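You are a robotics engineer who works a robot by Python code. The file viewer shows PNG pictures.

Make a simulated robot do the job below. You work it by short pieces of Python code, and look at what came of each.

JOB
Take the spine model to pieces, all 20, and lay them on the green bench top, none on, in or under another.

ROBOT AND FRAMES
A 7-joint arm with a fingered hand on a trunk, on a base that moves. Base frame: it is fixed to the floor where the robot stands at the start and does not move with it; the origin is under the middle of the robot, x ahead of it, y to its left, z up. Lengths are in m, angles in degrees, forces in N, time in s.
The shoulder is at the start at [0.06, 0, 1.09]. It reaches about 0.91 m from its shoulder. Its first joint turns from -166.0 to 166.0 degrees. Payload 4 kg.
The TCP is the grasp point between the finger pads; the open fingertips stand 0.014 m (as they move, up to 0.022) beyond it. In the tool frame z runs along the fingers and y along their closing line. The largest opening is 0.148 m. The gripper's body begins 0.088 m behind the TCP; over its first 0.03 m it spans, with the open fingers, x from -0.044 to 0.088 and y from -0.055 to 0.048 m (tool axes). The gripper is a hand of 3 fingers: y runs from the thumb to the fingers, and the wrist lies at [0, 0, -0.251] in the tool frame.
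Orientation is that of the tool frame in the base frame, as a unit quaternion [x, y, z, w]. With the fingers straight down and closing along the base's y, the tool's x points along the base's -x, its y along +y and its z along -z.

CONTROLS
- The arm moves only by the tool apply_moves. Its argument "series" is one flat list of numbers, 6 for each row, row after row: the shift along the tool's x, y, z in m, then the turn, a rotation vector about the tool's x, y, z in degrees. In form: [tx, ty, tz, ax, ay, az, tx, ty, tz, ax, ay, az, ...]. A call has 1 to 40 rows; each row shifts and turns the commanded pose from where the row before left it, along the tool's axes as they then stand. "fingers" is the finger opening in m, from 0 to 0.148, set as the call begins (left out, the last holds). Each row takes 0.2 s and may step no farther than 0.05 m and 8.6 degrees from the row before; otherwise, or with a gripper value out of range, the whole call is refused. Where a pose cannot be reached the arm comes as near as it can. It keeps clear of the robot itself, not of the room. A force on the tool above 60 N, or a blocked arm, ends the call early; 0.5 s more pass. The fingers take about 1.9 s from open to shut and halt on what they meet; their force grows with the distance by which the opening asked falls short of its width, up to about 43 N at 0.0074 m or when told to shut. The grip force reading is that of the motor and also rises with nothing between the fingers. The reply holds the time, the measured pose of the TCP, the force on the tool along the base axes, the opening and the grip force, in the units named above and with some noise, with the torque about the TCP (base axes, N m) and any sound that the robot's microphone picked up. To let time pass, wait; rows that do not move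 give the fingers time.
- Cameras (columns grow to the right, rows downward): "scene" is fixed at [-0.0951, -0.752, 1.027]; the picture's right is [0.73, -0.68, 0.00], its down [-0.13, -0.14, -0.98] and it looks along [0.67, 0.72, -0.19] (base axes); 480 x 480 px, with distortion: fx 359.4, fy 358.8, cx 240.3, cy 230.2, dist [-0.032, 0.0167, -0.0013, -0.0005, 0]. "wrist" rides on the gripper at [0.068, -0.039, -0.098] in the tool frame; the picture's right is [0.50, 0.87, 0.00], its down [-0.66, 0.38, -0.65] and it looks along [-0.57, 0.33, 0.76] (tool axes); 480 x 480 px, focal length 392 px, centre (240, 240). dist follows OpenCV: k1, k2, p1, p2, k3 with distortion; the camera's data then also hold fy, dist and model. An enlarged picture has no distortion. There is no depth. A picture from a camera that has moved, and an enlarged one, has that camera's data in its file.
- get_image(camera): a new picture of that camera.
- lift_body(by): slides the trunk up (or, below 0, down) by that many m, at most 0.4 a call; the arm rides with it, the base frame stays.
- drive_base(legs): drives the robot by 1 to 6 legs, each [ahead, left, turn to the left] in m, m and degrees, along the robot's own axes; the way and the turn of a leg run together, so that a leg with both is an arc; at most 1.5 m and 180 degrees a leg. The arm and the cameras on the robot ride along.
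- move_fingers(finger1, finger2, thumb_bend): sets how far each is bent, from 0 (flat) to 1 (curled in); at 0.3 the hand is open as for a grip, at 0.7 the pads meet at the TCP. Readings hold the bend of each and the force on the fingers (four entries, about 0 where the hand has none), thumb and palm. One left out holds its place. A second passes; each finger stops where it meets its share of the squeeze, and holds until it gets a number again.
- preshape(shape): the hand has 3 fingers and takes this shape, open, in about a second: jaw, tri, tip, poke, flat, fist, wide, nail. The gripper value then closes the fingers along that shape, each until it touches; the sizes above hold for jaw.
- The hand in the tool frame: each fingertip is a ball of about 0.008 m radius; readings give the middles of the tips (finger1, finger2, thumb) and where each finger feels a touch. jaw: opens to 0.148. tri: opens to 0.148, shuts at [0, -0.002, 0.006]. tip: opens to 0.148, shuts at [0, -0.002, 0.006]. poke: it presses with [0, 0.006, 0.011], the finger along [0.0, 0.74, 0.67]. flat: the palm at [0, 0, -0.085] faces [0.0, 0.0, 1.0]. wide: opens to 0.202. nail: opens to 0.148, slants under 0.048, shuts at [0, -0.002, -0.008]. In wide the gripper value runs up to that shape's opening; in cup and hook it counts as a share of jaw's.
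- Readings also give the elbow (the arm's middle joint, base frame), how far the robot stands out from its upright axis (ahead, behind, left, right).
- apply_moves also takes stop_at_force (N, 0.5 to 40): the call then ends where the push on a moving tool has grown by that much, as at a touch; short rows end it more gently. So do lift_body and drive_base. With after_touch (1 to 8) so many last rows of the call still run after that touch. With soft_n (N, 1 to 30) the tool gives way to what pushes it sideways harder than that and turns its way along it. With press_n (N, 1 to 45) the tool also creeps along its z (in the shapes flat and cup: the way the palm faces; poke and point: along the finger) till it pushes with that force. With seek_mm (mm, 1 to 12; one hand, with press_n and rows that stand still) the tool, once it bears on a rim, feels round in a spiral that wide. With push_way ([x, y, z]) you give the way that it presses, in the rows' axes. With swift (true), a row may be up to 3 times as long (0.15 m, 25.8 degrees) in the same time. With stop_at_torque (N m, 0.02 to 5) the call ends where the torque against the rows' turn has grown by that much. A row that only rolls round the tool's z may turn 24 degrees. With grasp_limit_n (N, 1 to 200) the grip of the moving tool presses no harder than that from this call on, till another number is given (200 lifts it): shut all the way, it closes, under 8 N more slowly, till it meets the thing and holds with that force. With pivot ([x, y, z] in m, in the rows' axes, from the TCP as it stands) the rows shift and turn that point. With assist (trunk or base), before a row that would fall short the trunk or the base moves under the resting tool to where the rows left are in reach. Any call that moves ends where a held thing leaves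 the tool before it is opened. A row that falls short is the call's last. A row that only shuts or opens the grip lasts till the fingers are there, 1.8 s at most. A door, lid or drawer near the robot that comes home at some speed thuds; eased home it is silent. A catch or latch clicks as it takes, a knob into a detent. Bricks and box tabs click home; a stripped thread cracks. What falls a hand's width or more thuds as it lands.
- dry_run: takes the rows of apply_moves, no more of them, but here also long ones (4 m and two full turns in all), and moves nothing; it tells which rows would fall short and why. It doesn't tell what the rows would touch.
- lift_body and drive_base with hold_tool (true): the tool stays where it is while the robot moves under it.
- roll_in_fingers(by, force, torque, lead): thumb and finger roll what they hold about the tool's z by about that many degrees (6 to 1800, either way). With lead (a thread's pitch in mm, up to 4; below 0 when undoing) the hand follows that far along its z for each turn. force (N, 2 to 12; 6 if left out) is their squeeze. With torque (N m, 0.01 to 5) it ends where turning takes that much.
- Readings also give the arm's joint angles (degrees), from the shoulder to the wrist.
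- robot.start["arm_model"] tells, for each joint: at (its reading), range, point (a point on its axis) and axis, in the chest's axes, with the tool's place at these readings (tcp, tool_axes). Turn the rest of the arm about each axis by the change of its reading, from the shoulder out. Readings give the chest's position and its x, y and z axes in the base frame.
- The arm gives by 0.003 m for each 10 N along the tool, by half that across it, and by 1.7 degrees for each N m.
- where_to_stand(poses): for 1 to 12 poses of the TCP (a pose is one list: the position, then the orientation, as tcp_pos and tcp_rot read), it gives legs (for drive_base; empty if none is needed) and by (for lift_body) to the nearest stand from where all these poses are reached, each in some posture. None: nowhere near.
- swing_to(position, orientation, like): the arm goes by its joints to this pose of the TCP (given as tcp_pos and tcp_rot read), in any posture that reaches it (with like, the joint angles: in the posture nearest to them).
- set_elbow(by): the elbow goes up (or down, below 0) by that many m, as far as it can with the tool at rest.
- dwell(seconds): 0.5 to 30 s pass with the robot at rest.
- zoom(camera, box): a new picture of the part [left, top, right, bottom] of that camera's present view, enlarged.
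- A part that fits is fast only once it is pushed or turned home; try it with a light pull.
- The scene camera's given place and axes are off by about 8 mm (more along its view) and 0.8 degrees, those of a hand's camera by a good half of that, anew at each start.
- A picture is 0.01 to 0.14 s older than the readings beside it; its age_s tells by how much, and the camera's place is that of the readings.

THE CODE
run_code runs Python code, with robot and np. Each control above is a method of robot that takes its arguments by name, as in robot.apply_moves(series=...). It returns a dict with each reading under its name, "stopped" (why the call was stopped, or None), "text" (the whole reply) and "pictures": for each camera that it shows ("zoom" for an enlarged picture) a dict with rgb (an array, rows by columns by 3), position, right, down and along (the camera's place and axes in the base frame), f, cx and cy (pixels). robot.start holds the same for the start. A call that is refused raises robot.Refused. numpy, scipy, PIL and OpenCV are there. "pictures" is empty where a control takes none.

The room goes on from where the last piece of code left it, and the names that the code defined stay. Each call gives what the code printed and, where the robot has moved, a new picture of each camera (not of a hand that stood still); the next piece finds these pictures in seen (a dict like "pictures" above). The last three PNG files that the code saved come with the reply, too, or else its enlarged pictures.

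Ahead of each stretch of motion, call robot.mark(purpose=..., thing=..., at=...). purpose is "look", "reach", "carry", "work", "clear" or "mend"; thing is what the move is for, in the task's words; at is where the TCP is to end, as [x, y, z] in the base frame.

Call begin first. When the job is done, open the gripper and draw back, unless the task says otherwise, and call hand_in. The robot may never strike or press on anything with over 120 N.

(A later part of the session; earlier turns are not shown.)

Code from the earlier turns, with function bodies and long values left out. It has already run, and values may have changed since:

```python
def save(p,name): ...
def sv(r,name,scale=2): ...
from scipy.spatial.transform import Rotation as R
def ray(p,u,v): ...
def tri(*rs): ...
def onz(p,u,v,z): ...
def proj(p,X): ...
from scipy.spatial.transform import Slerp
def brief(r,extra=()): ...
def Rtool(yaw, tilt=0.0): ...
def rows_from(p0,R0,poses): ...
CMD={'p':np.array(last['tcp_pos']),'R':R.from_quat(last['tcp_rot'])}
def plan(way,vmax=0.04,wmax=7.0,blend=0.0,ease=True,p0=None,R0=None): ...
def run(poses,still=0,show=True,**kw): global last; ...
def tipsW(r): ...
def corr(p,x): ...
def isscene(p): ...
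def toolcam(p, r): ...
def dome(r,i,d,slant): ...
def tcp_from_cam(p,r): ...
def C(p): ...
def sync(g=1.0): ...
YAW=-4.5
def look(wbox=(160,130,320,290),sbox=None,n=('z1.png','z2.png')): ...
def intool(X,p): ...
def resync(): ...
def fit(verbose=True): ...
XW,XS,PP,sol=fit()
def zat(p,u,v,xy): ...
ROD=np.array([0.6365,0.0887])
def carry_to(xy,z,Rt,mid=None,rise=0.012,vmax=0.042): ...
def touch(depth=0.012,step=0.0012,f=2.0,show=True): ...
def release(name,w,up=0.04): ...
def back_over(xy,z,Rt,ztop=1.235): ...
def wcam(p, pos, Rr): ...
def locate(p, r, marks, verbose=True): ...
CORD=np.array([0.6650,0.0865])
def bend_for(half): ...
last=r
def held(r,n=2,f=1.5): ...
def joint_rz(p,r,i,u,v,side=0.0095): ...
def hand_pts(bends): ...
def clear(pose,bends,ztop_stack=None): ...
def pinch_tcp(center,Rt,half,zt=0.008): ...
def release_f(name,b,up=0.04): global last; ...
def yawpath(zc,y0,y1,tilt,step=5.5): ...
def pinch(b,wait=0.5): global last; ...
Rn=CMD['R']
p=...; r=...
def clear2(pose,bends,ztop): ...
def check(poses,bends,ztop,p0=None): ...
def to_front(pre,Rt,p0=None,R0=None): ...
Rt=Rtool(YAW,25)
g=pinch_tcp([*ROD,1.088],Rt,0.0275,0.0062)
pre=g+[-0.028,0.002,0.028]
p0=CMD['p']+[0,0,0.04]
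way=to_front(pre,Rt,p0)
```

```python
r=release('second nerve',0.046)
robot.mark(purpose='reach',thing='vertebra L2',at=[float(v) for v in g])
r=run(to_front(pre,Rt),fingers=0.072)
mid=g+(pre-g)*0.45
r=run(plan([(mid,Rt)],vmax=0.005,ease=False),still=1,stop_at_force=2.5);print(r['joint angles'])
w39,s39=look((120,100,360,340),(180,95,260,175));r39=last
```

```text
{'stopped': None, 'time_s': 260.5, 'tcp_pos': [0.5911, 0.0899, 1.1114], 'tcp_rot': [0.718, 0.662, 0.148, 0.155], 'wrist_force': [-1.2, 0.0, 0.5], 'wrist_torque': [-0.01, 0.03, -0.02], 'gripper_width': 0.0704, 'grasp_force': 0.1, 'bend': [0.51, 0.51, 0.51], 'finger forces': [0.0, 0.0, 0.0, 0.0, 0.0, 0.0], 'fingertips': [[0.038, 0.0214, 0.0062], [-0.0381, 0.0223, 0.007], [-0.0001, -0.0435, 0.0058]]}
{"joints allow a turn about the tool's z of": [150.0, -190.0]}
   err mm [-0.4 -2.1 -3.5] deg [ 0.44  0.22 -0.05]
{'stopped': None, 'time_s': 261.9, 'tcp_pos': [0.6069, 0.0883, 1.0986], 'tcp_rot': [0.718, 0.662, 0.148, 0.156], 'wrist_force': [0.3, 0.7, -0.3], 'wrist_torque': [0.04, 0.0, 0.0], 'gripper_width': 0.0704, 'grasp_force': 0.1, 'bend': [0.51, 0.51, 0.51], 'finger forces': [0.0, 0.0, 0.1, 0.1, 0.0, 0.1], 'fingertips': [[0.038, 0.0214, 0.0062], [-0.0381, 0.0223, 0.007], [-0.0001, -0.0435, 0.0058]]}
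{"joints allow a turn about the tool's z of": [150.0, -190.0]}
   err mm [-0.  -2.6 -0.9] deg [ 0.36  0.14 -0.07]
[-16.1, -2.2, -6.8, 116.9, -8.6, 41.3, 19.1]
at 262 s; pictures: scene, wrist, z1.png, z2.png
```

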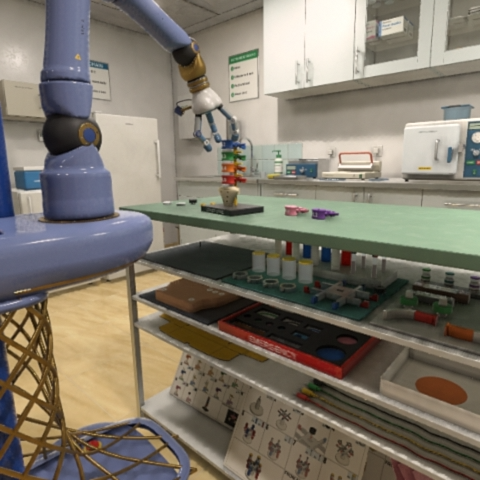

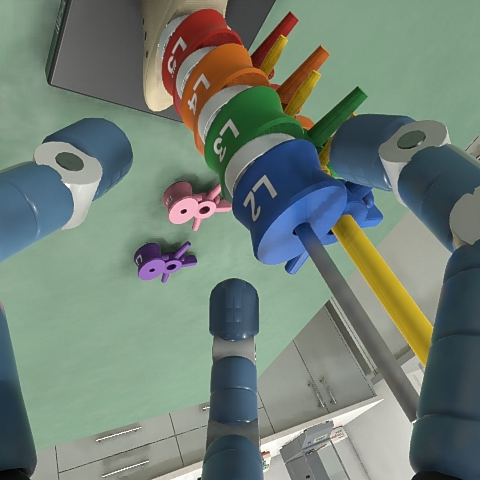

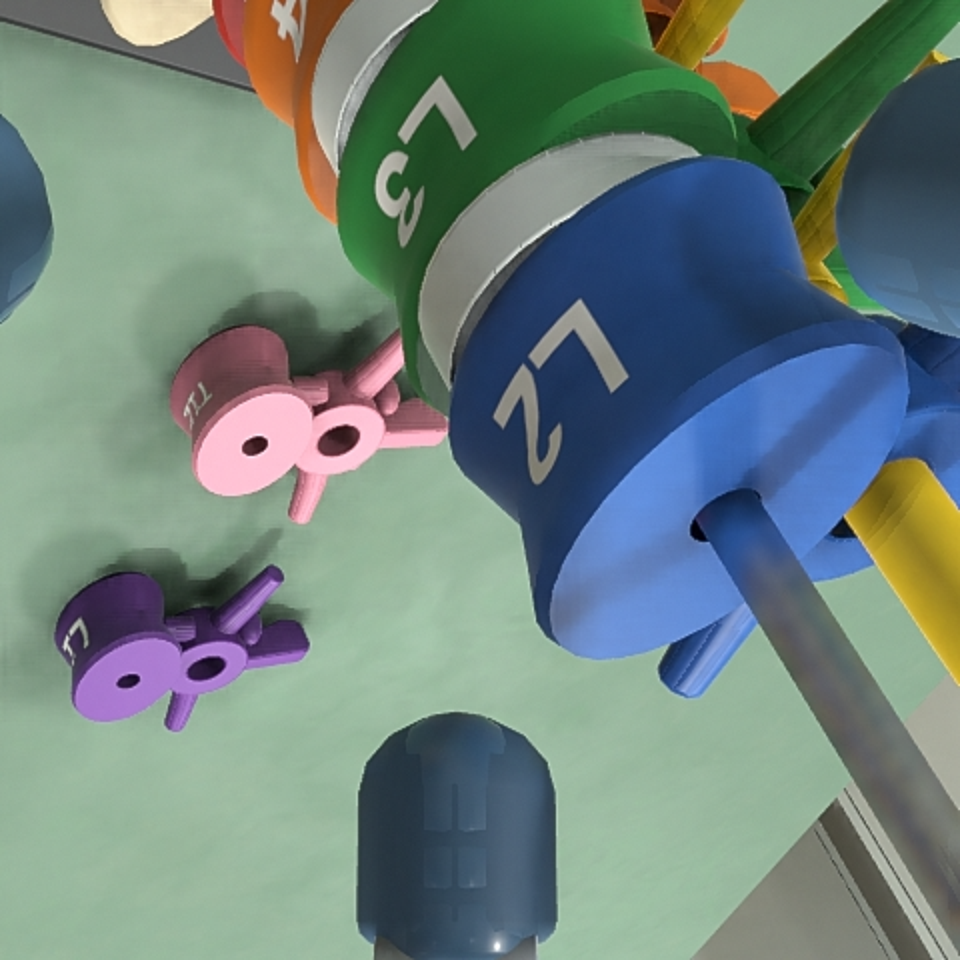

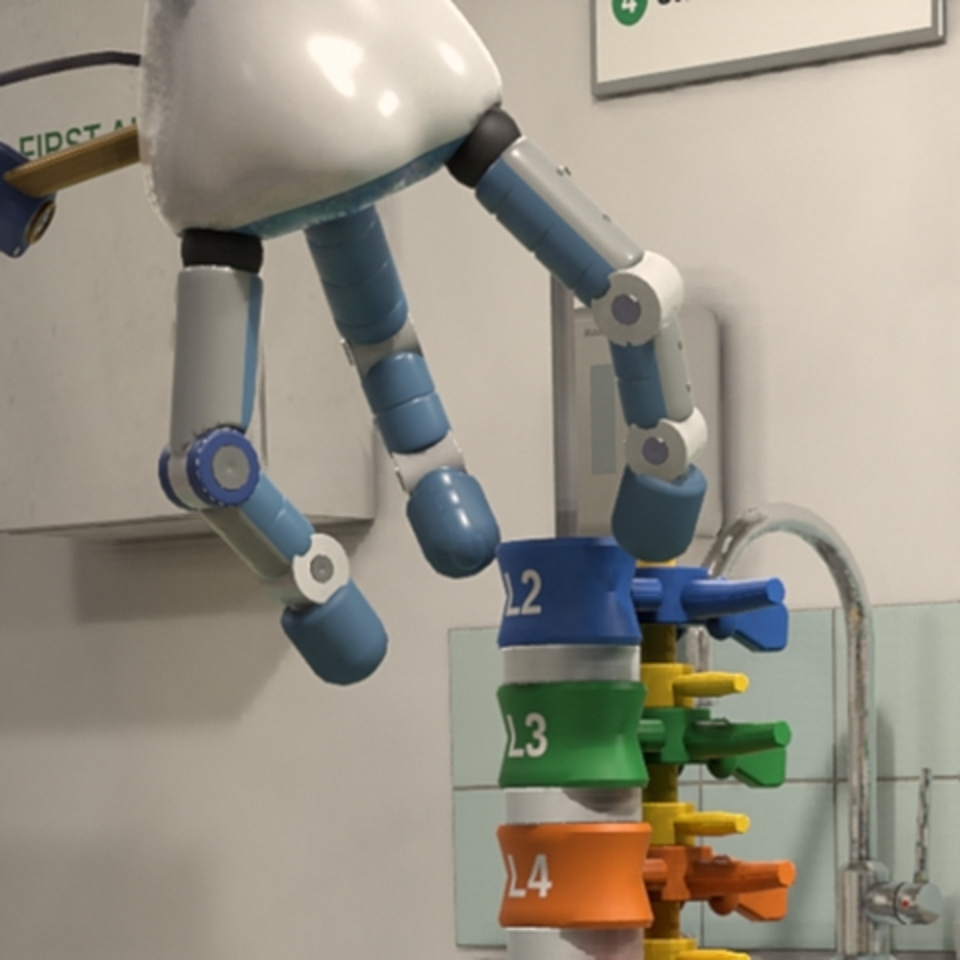

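```python
def fix(p,r,marks,gain=0.85):
    pos,Rr=locate(p,r,marks)
    e=(pos+[0.0008,0,0]+np.array(r['tcp_pos']))/2-CMD['p'];print('e',e*1000);CMD['p']=CMD['p']+gain*e
def rodat(z): return np.r_[PP['rod'][:2],z+0.0027]
fix(w39,r39,[(rodat(1.100),728,517)])
r=run(plan([(g,Rt)],vmax=0.004,ease=False),still=1,stop_at_force=2.5)
if not r['stopped']: r=pinch(0.60)
w40,s40=look((120,100,360,340),(190,105,260,175));r40=last
```

```text
tcp [0.6074 0.0879 1.0977] shift [ 0.171   0.482  -0.2693] res [ 0.1 -0.2]
e [ 0.6233 -2.8315 -1.3601]
{'stopped': None, 'time_s': 263.4, 'tcp_pos': [0.6194, 0.0902, 1.0871], 'tcp_rot': [0.717, 0.663, 0.149, 0.156], 'wrist_force': [0.1, 0.3, 0.1], 'wrist_torque': [0.01, 0.02, -0.01], 'gripper_width': 0.0704, 'grasp_force': 0.0, 'bend': [0.51, 0.51, 0.51], 'finger forces': [0.0, 0.0, 0.0, 0.0, 0.1, 0.0], 'fingertips': [[0.038, 0.0214, 0.0062], [-0.0381, 0.0223, 0.007], [-0.0001, -0.0435, 0.0058]]}
{"joints allow a turn about the tool's z of": [150.0, -190.0]}
   err mm [-0.1  0.2  0.2] deg [0.4  0.06 0.1 ]
{'stopped': None, 'time_s': 264.6, 'tcp_pos': [0.6191, 0.0901, 1.0879], 'tcp_rot': [0.717, 0.663, 0.148, 0.157], 'wrist_force': [0.3, 0.0, 2.6], 'wrist_torque': [0.02, -0.07, 0.0], 'gripper_width': 0.0499, 'grasp_force': 6.0, 'bend': [0.57, 0.57, 0.51], 'finger forces': [6.2, 6.5, 0.0, 0.0, 0.0, 0.1], 'fingertips': [[0.0284, 0.0152, 0.0068], [-0.0277, 0.0153, 0.0073], [-0.0001, -0.0435, 0.0058]]}
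{'mean force': [0.78, -0.14, 1.24], 'touch': [[0.0224, 0.0158, 0.0081], [-0.0218, 0.0151, 0.0071], None]}
at 265 s; pictures: scene, wrist, z1.png, z2.png
```

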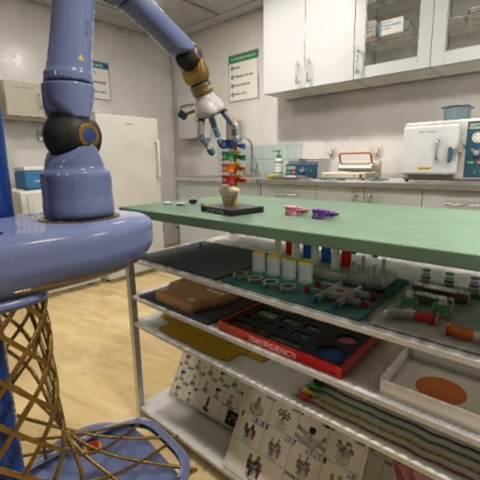

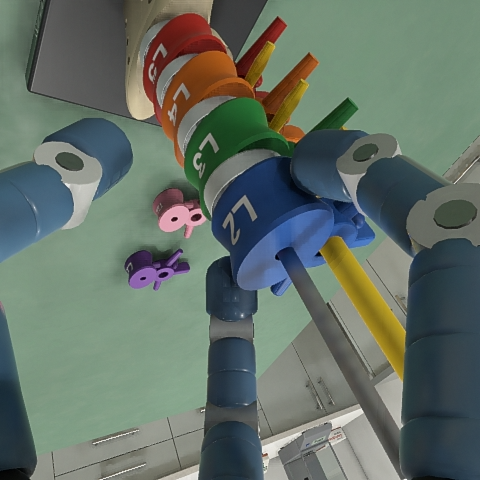

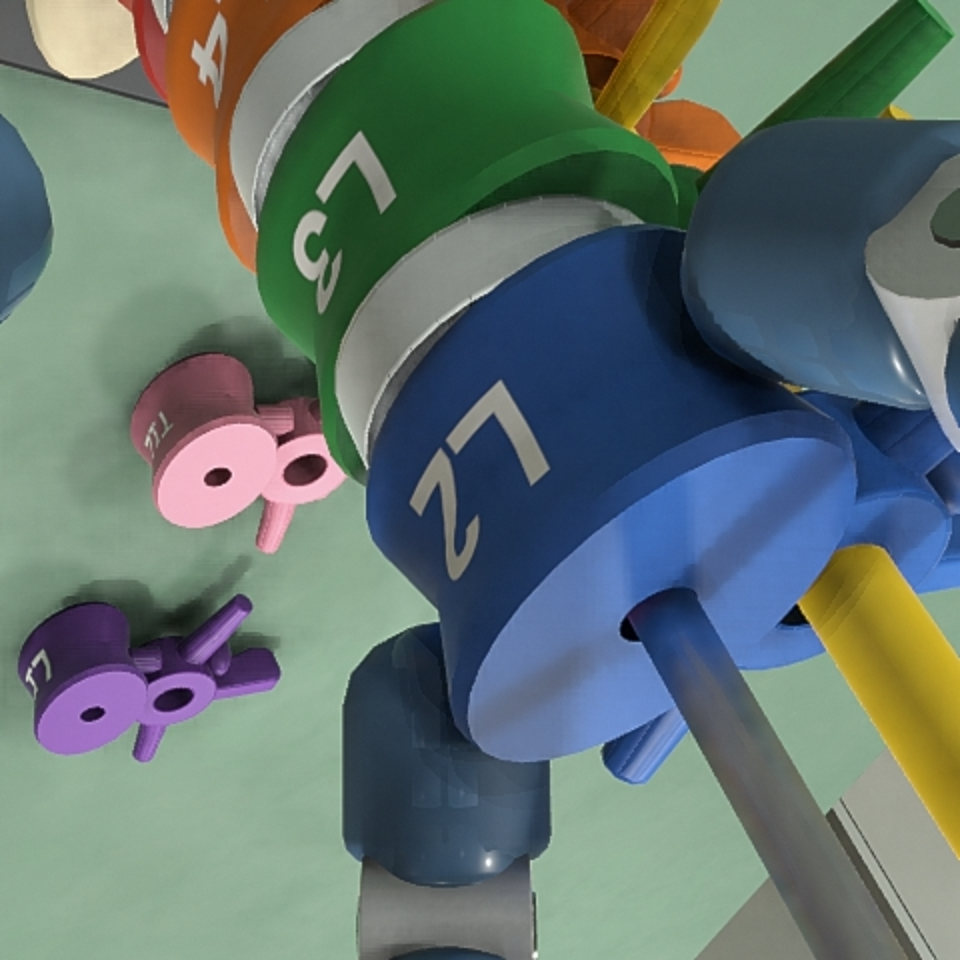

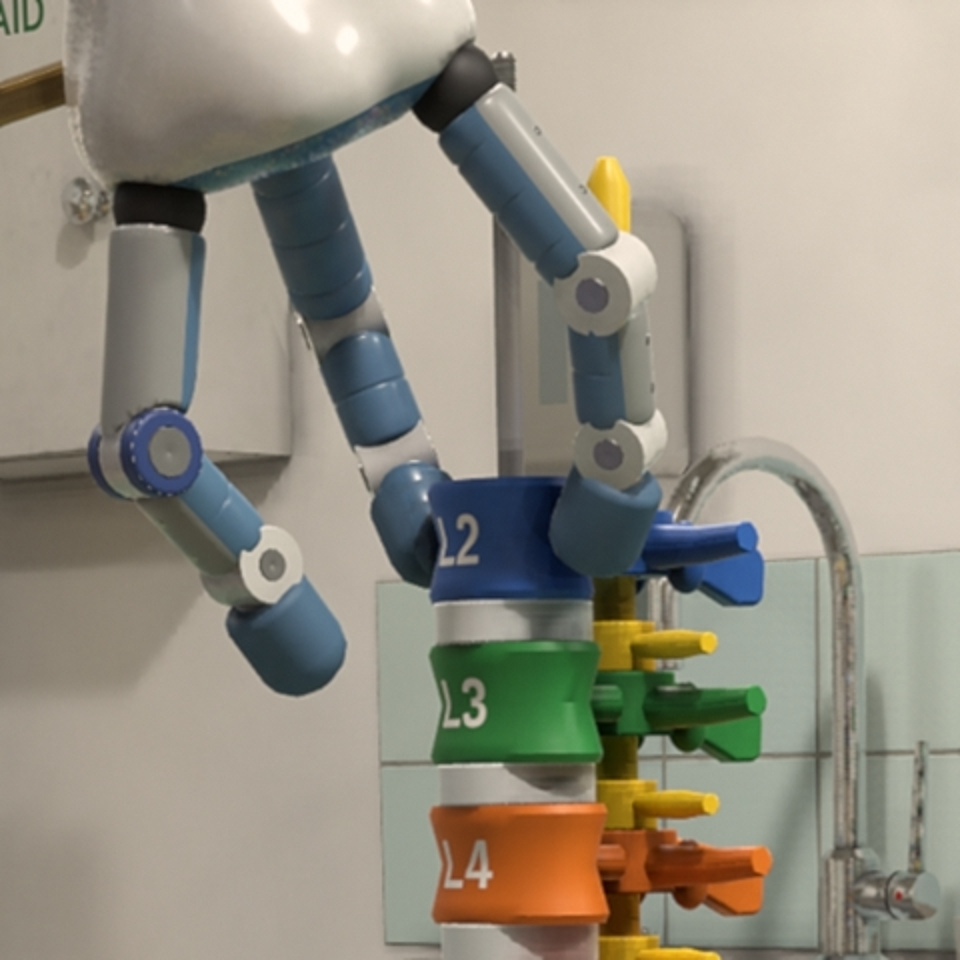

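```python
robot.mark(purpose='carry',thing='vertebra L2',at=[0.675,-0.29,0.902])
p=CMD['p'].copy();Rn=CMD['R']
r=run(plan([(p+[0.0003,0,0.126],Rn)],vmax=0.005,ease=False),stop_at_force=4.5)
w41,s41=look((120,100,360,340),(185,75,260,150));r41=last
```

```text
{'stopped': None, 'time_s': 270.1, 'tcp_pos': [0.6202, 0.0905, 1.2142], 'tcp_rot': [0.718, 0.662, 0.149, 0.156], 'wrist_force': [0.1, 0.1, -0.1], 'wrist_torque': [0.0, 0.01, -0.01], 'gripper_width': 0.0507, 'grasp_force': 7.0, 'bend': [0.57, 0.57, 0.51], 'finger forces': [6.9, 6.8, 0.0, 0.0, 0.0, 0.0], 'fingertips': [[0.0283, 0.0165, 0.0082], [-0.0277, 0.0142, 0.0082], [-0.0001, -0.0435, 0.0058]]}
{'touch': [[0.0221, 0.0171, 0.0086], [-0.022, 0.0134, 0.0074], None], "joints allow a turn about the tool's z of": [150.0, -190.0]}
   err mm [0.4 0.5 1.3] deg [ 0.43  0.06 -0.05]
at 270 s; pictures: scene, wrist, z1.png, z2.png
```

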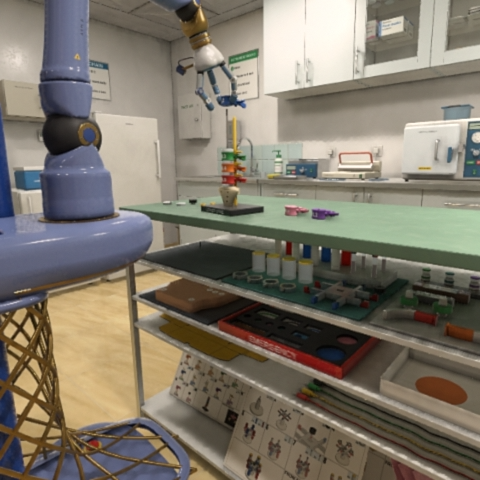

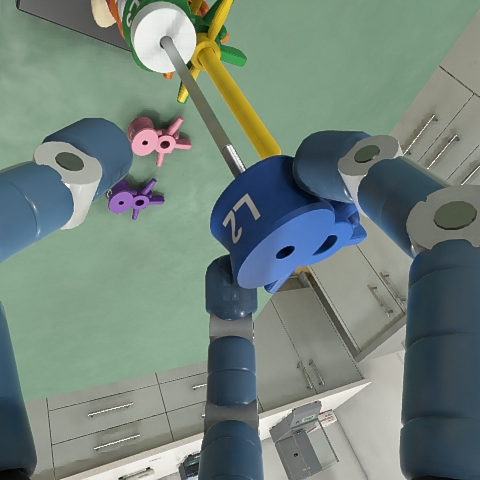

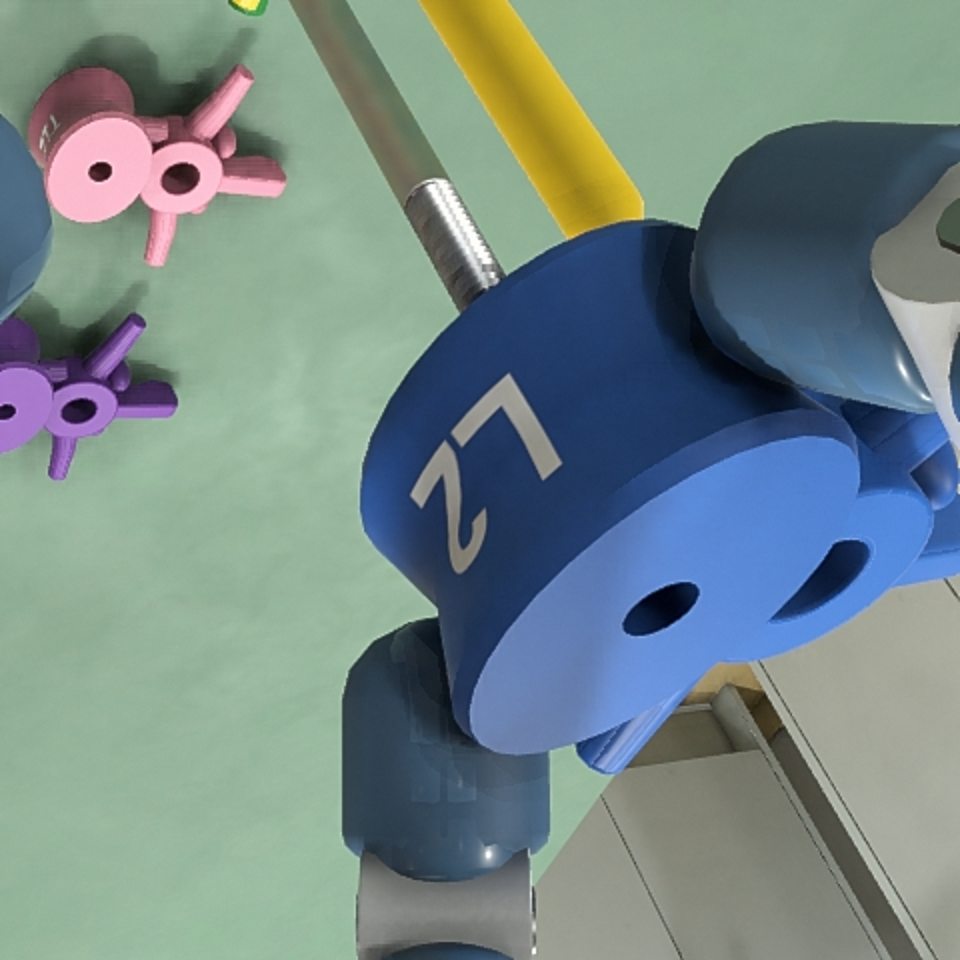

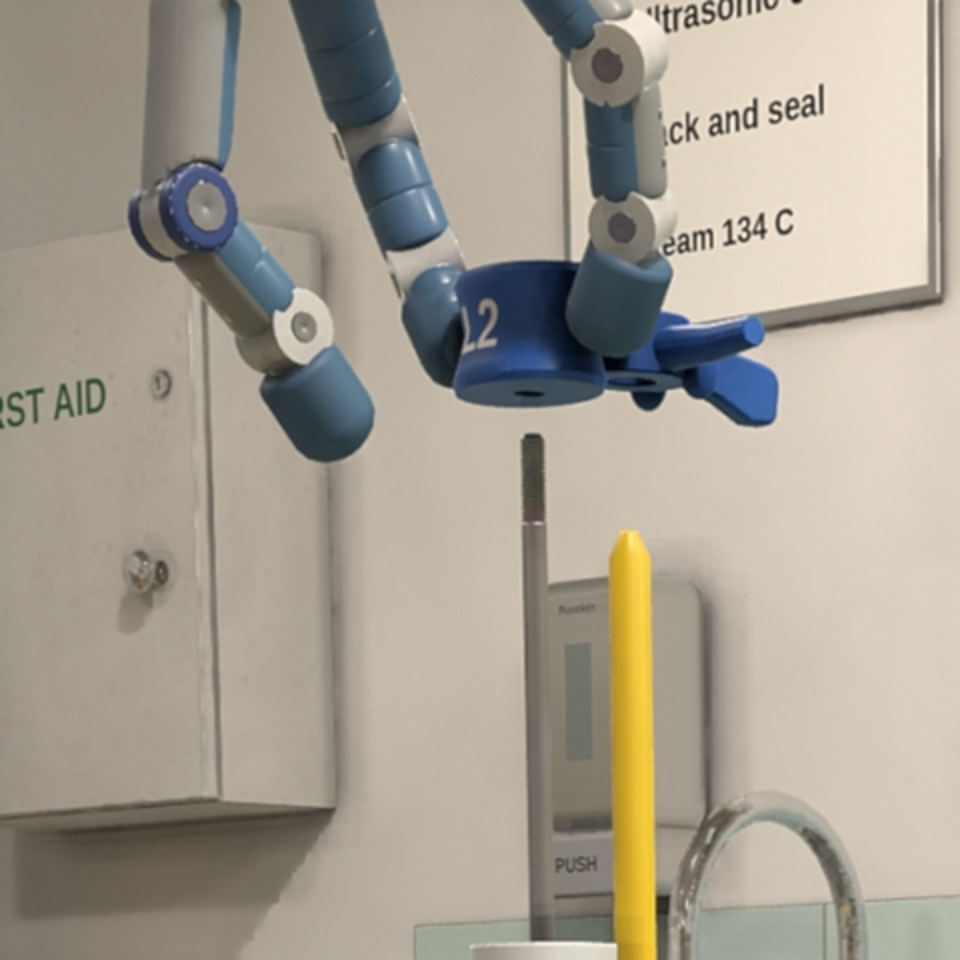

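```python
Rv=Rtool(YAW)
def place_vert(xy,half):
    t0=pinch_tcp([xy[0]+0.008,xy[1],0.921],Rv,half,0.008);t1=pinch_tcp([*xy,0.8975],Rv,half,0.008)
    r=run(carry_to(t0[:2],t0[2],Rv,vmax=0.036))
    if not held(r): return r
    way=plan([(t1,Rv)],vmax=0.0035,ease=False)
    way+=[(t1-[0,0,d],Rv) for d in np.arange(1,8)*0.0012]
    return run(way,stop_at_force=5)
r=place_vert([0.695,-0.29],0.0275)
w42,s42=look((120,100,360,340),(320,175,400,255));r42=last
```

```text
{'stopped': None, 'time_s': 274.0, 'tcp_pos': [0.6853, -0.2872, 0.9278], 'tcp_rot': [0.734, 0.679, 0.002, -0.001], 'wrist_force': [-0.4, 0.4, -0.1], 'wrist_torque': [0.03, 0.01, 0.02], 'gripper_width': 0.0508, 'grasp_force': 6.9, 'bend': [0.57, 0.57, 0.51], 'finger forces': [6.9, 7.0, 0.0, 0.0, 0.0, 0.0], 'fingertips': [[0.0283, 0.0165, 0.0082], [-0.0277, 0.0142, 0.0082], [-0.0001, -0.0435, 0.0058]]}
{'touch': [[0.0226, 0.0173, 0.0082], [-0.0217, 0.0143, 0.007], None], "joints allow a turn about the tool's z of": [220.0, -150.0]}
   err mm [-1.9  1.6 -1.2] deg [ 0.24 -0.09  0.04]
{'stopped': "stopped in row 15: the force on the tool changed by as much as was asked; the commanded pose now lies on the row's line, as far along as the tool got", 'time_s': 277.5, 'tcp_pos': [0.6785, -0.2868, 0.9014], 'tcp_rot': [0.734, 0.679, 0.002, -0.001], 'wrist_force': [0.5, 1.3, 1.4], 'wrist_torque': [-0.01, -0.07, 0.02], 'gripper_width': 0.0504, 'grasp_force': 7.1, 'bend': [0.57, 0.57, 0.51], 'finger forces': [7.5, 7.5, 0.1, 0.0, 0.1, 0.0], 'fingertips': [[0.0268, 0.0163, 0.0068], [-0.0267, 0.0156, 0.0068], [-0.0001, -0.0435, 0.0058]]}
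{'touch': [[0.0222, 0.0162, 0.0073], [-0.0216, 0.0139, 0.0076], None], "joints allow a turn about the tool's z of": [230.0, -160.0], 'stopped in row 15': "the force on the tool changed by as much as was asked; the commanded pose now lies on the row's line, as far along as the tool got"}
   err mm [-0.7  2.   4.3] deg [ 0.24 -0.09  0.04]
at 278 s; pictures: scene, wrist, z1.png, z2.png
```

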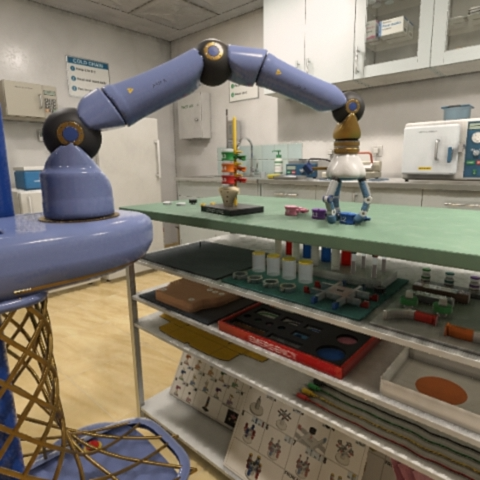

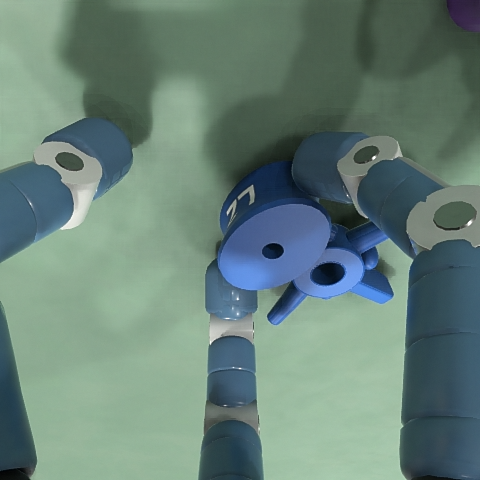

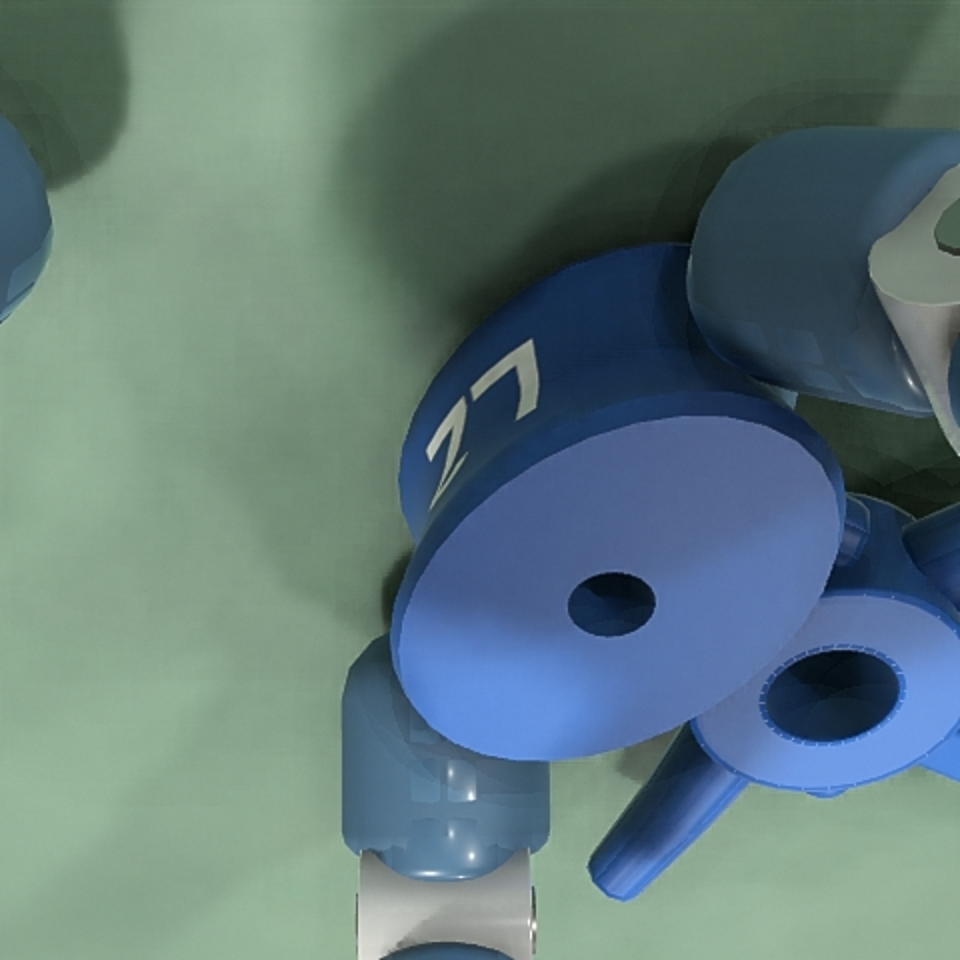

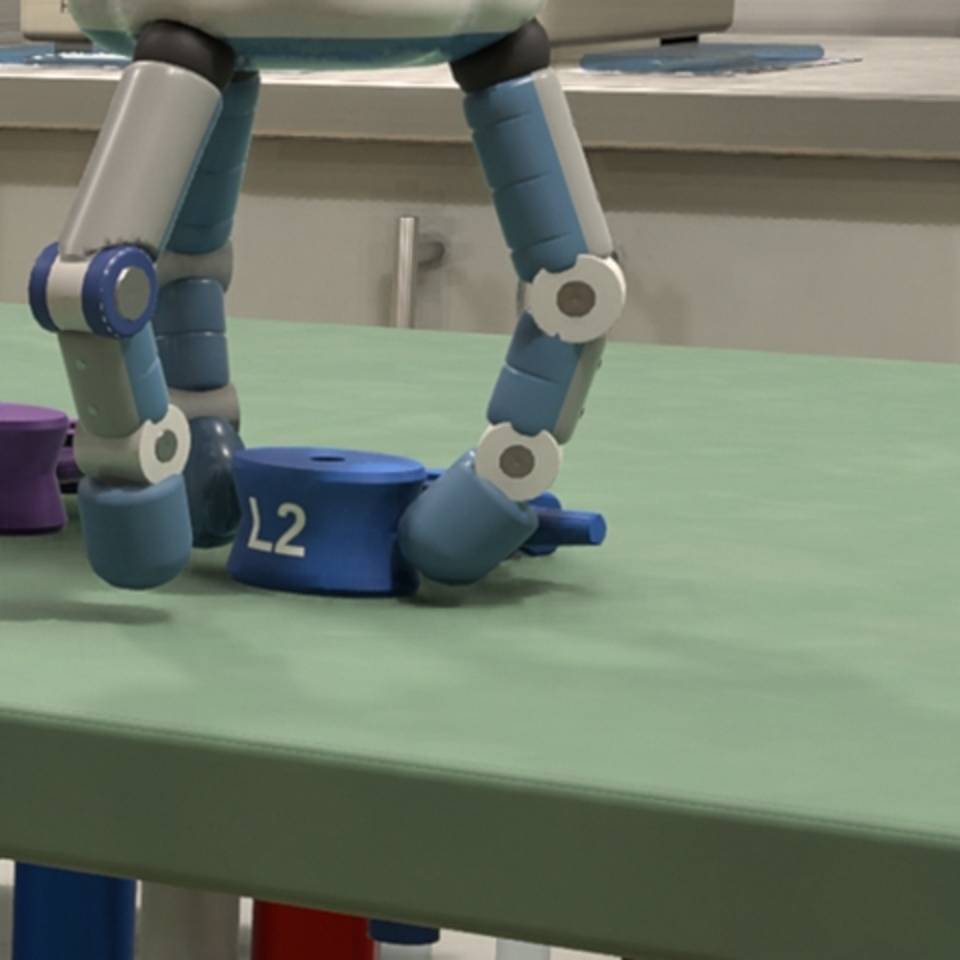

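```python
r=release('vertebra L2',0.062)
Rt=Rtool(YAW,27);g=pinch_tcp([*ROD,1.0738],Rt,0.0225,0.0072);pre=g+[-0.028,0.002,0.024]
way=to_front(pre,Rt)
b=check(way,(0.532,)*3,1.075)
print(clear2((g,Rt),(0.603,0.603,0.532),1.066))
robot.mark(purpose='reach',thing='disc under L2',at=[float(v) for v in g])
assert min(v[0] for v in b.values())>12
r=run(way)
r=run(plan([(g+(pre-g)*0.45,Rt)],vmax=0.005,ease=False),still=1,stop_at_force=2.5);print(r['joint angles'])
w43,s43=look((120,100,360,340),(190,110,260,180));r43=last
```

```text
clear mm {'rod': (29.4, 'f1_2tip', 13), 'cord': (48.0, 'f1_2tip', 13), 'body': (24.5, 'f1_2tip', 13), 'proc': (119.8, 'f1_2tip', 13), 'sacrum': (130.2, 'f1_2tip', 9), 'plate': (161.2, 'f1_2tip', 7), 'table': (50.4, '', 0)}
{'rod': (7.7, 'palm'), 'cord': (23.4, 'f1_2tip'), 'body': (-0.0, 'f1_2tip'), 'proc': (52.6, 'f1_2tip'), 'sacrum': (89.2, 'th_2tip'), 'plate': (142.3, 'th_2tip'), 'table': (161.3, '')}
{'stopped': None, 'time_s': 282.8, 'tcp_pos': [0.5942, 0.0886, 1.0991], 'tcp_rot': [0.714, 0.661, 0.157, 0.17], 'wrist_force': [0.2, 0.7, -0.3], 'wrist_torque': [0.02, 0.03, 0.02], 'gripper_width': 0.0615, 'grasp_force': 0.0, 'bend': [0.53, 0.53, 0.54], 'finger forces': [0.1, 0.0, 0.0, 0.0, 0.0, 0.1], 'fingertips': [[0.0338, 0.019, 0.0053], [-0.0337, 0.0193, 0.0057], [0.0002, -0.0388, 0.0051]]}
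{"joints allow a turn about the tool's z of": [150.0, -200.0]}
   err mm [ 0.5 -3.3  0.8] deg [-0.01  0.25  0.08]
{'stopped': None, 'time_s': 284.1, 'tcp_pos': [0.611, 0.0881, 1.0827], 'tcp_rot': [0.714, 0.66, 0.157, 0.17], 'wrist_force': [0.6, 0.9, 0.4], 'wrist_torque': [0.01, 0.0, 0.02], 'gripper_width': 0.0615, 'grasp_force': 0.0, 'bend': [0.53, 0.53, 0.54], 'finger forces': [0.0, 0.0, 0.1, 0.0, 0.0, 0.1], 'fingertips': [[0.0338, 0.019, 0.0053], [-0.0337, 0.0193, 0.0057], [0.0002, -0.0388, 0.0051]]}
{"joints allow a turn about the tool's z of": [150.0, -190.0]}
   err mm [ 1.9 -2.7 -2.4] deg [ 0.01  0.23 -0.  ]
[-8.2, -1.4, 1.4, 119.7, -10.6, 36.1, 21.2]
at 284 s; pictures: scene, wrist, z1.png, z2.png
```

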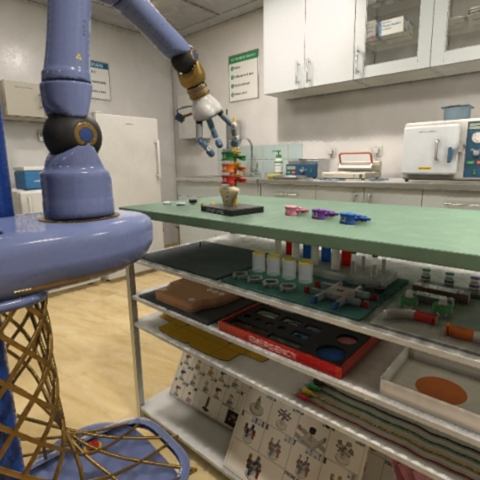

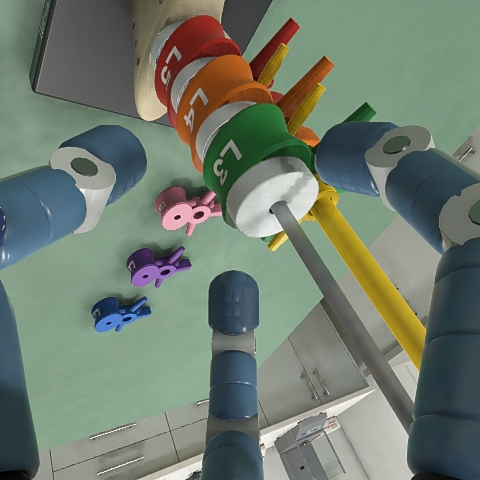

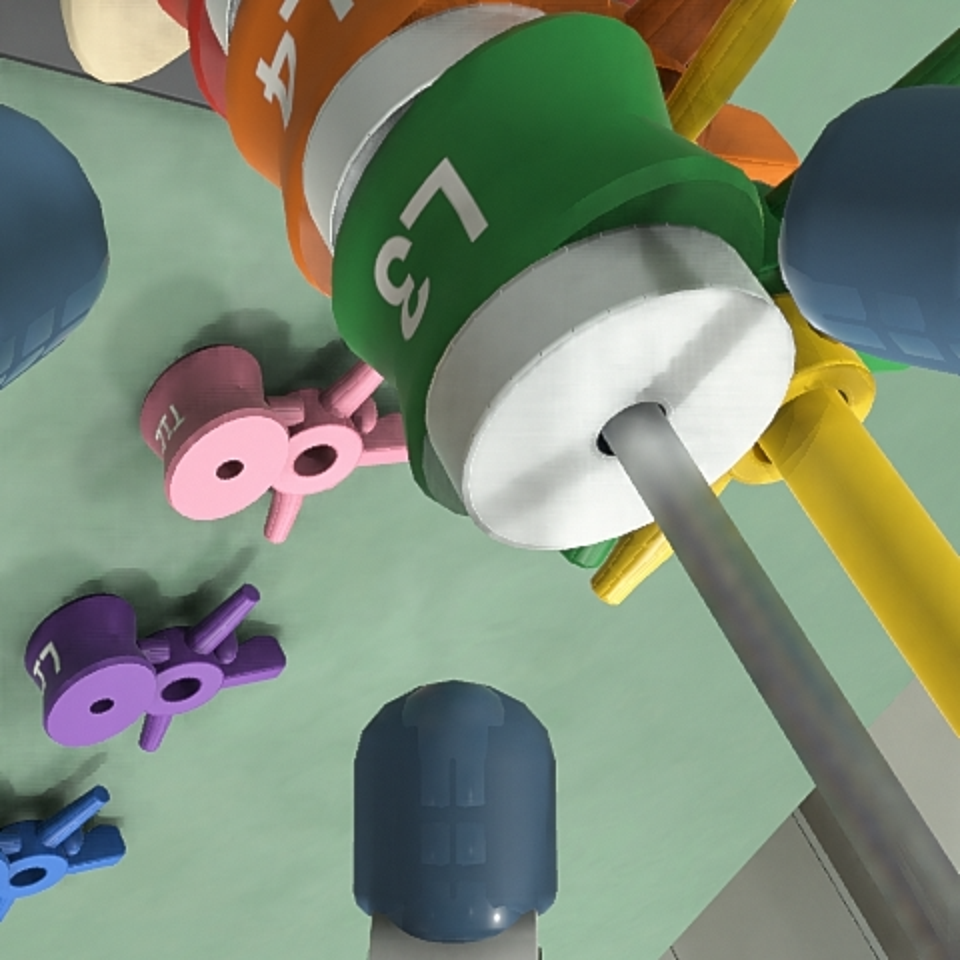

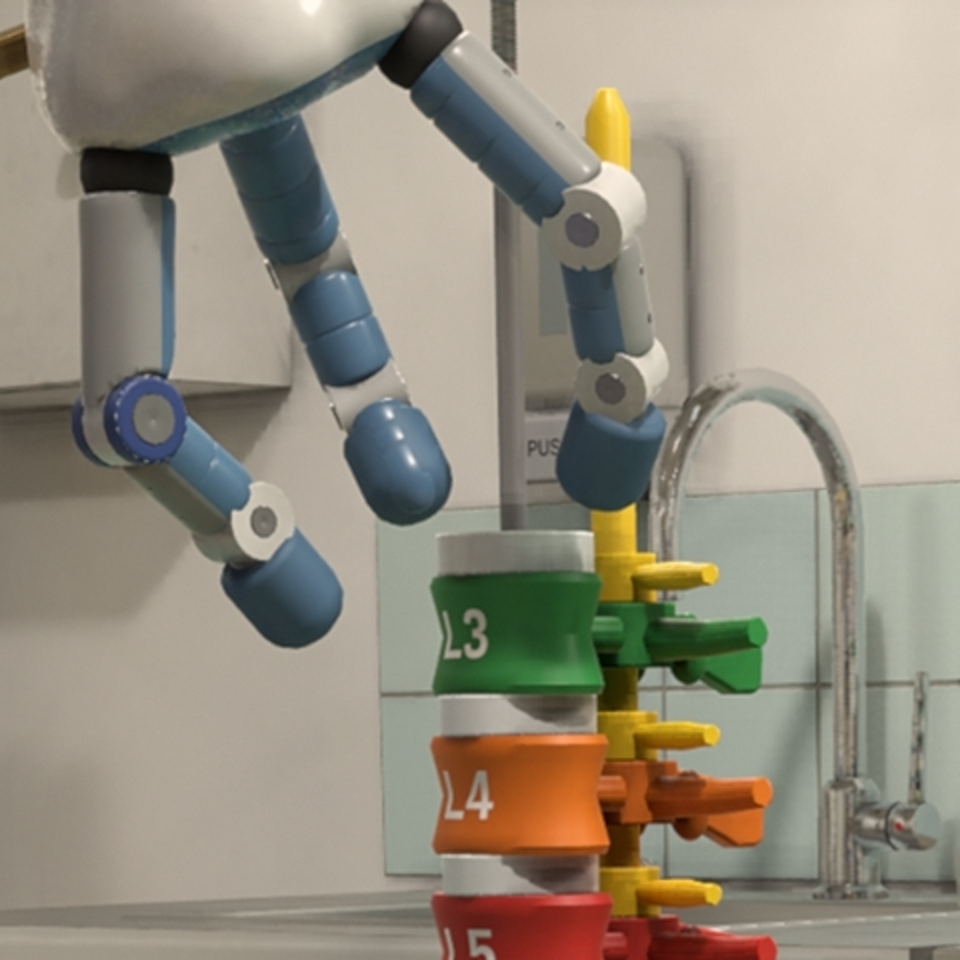

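```python
fix(w43,r43,[(rodat(1.0745),633,427)])
r=run(plan([(g,Rt)],vmax=0.004,ease=False),still=1,stop_at_force=2.5)
w44,s44=look((120,100,360,340),(205,125,255,175));r44=last
print([np.round(t,4) for t in tipsW(r44)])
```

```text
tcp [0.612  0.0882 1.083 ] shift [1.0084 0.175  1.0564] res [0.4 0.2]
e [ 2.8218 -2.6284 -2.2923]
{'stopped': None, 'time_s': 285.4, 'tcp_pos': [0.622, 0.0915, 1.0747], 'tcp_rot': [0.714, 0.66, 0.157, 0.17], 'wrist_force': [-0.8, 0.2, 0.7], 'wrist_torque': [-0.02, 0.03, 0.0], 'gripper_width': 0.0615, 'grasp_force': 0.0, 'bend': [0.53, 0.53, 0.54], 'finger forces': [0.0, 0.1, 0.0, 0.1, 0.0, 0.0], 'fingertips': [[0.0338, 0.019, 0.0053], [-0.0337, 0.0193, 0.0057], [0.0002, -0.0388, 0.0051]]}
{"joints allow a turn about the tool's z of": [150.0, -190.0]}
   err mm [0.3 1.6 0.4] deg [ 0.01  0.23 -0.  ]
[array([0.6439, 0.1237, 1.0785]), array([0.6391, 0.0564, 1.0783]), array([0.5898, 0.0942, 1.0527])]
at 285 s; pictures: scene, wrist, z1.png, z2.png
```

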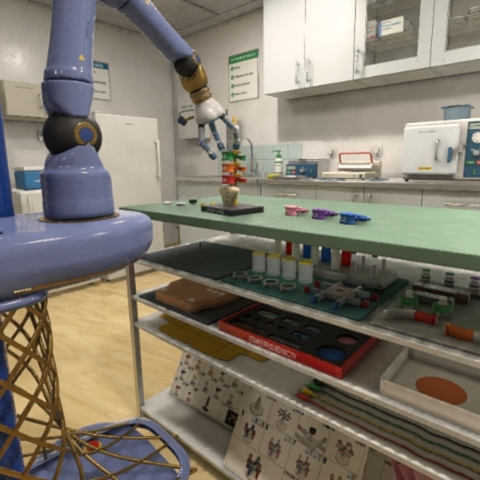

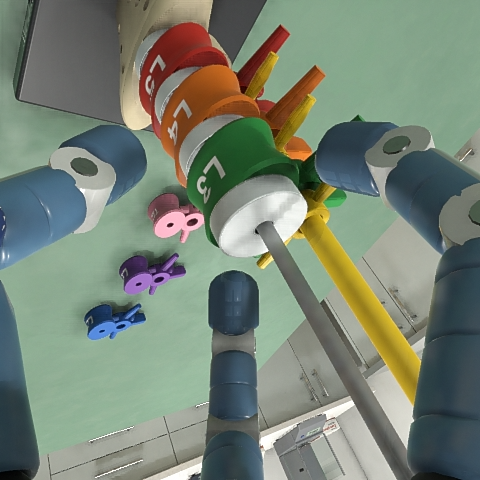

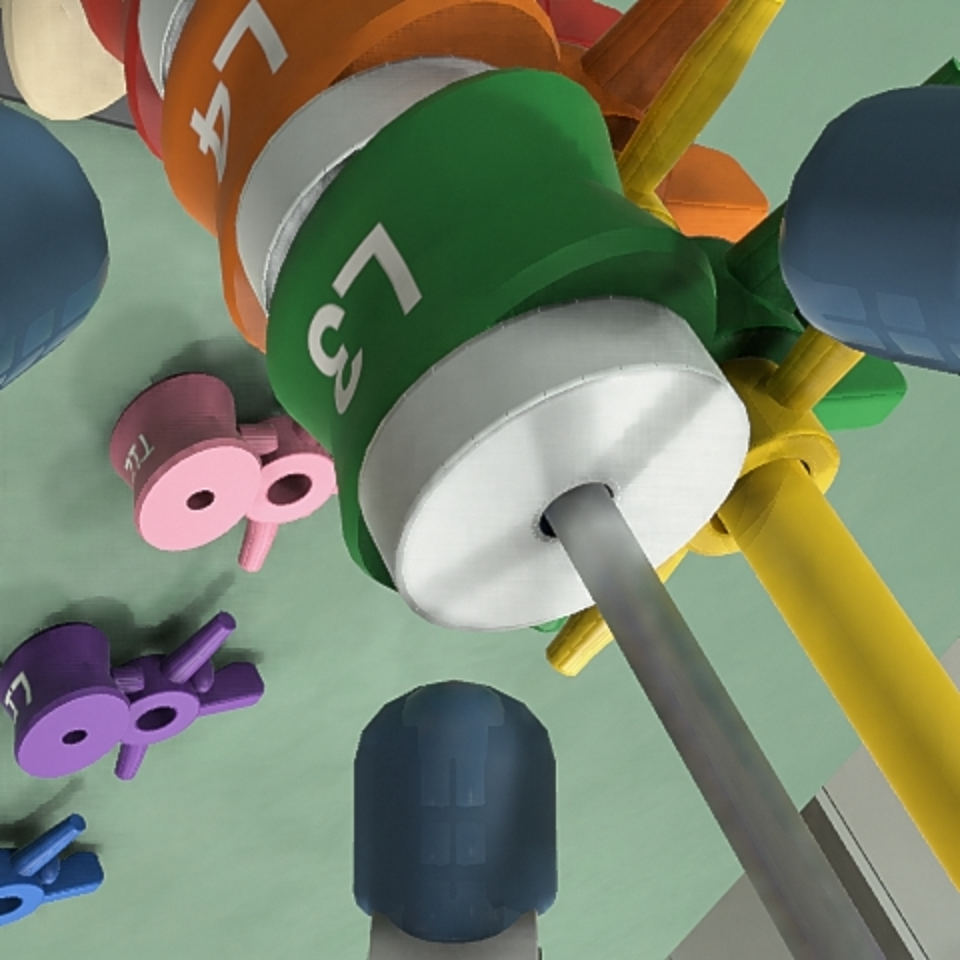

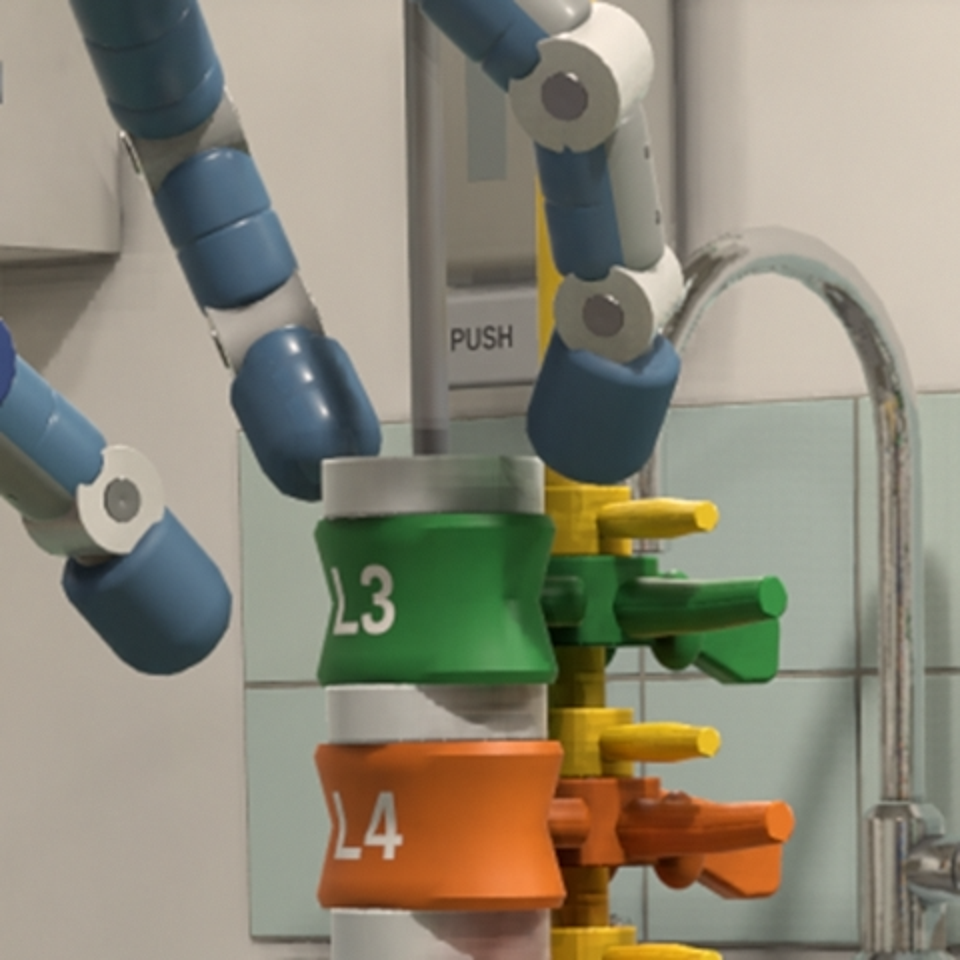

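```python
CMD['p']=CMD['p']+np.array([0,0.001,0.0003])
g=g+[0,0,-0.0007]
r=run([(g,Rt)],show=False)
r=pinch(0.63)
w45,s45=look((120,100,360,340),(205,125,255,175));r45=last
print([np.round(t,4) for t in tipsW(r45)])
```

```text
{'stopped': None, 'time_s': 287.2, 'tcp_pos': [0.6212, 0.0892, 1.0734], 'tcp_rot': [0.714, 0.66, 0.159, 0.172], 'wrist_force': [2.4, -1.9, 2.2], 'wrist_torque': [-0.01, -0.03, 0.02], 'gripper_width': 0.0416, 'grasp_force': 5.2, 'bend': [0.59, 0.6, 0.54], 'finger forces': [4.9, 5.7, 0.0, 0.0, 0.1, 0.1], 'fingertips': [[0.0243, 0.013, 0.0078], [-0.0233, 0.0119, 0.0068], [0.0002, -0.0388, 0.0051]]}
{'mean force': [0.63, -0.05, 0.91], 'touch': [[0.019, 0.0131, 0.0094], [-0.0186, 0.0122, 0.0104], None]}
[array([0.6382, 0.1122, 1.0724]), array([0.633 , 0.0649, 1.0728]), array([0.5891, 0.0919, 1.0512])]
at 287 s; pictures: scene, wrist, z1.png, z2.png
```

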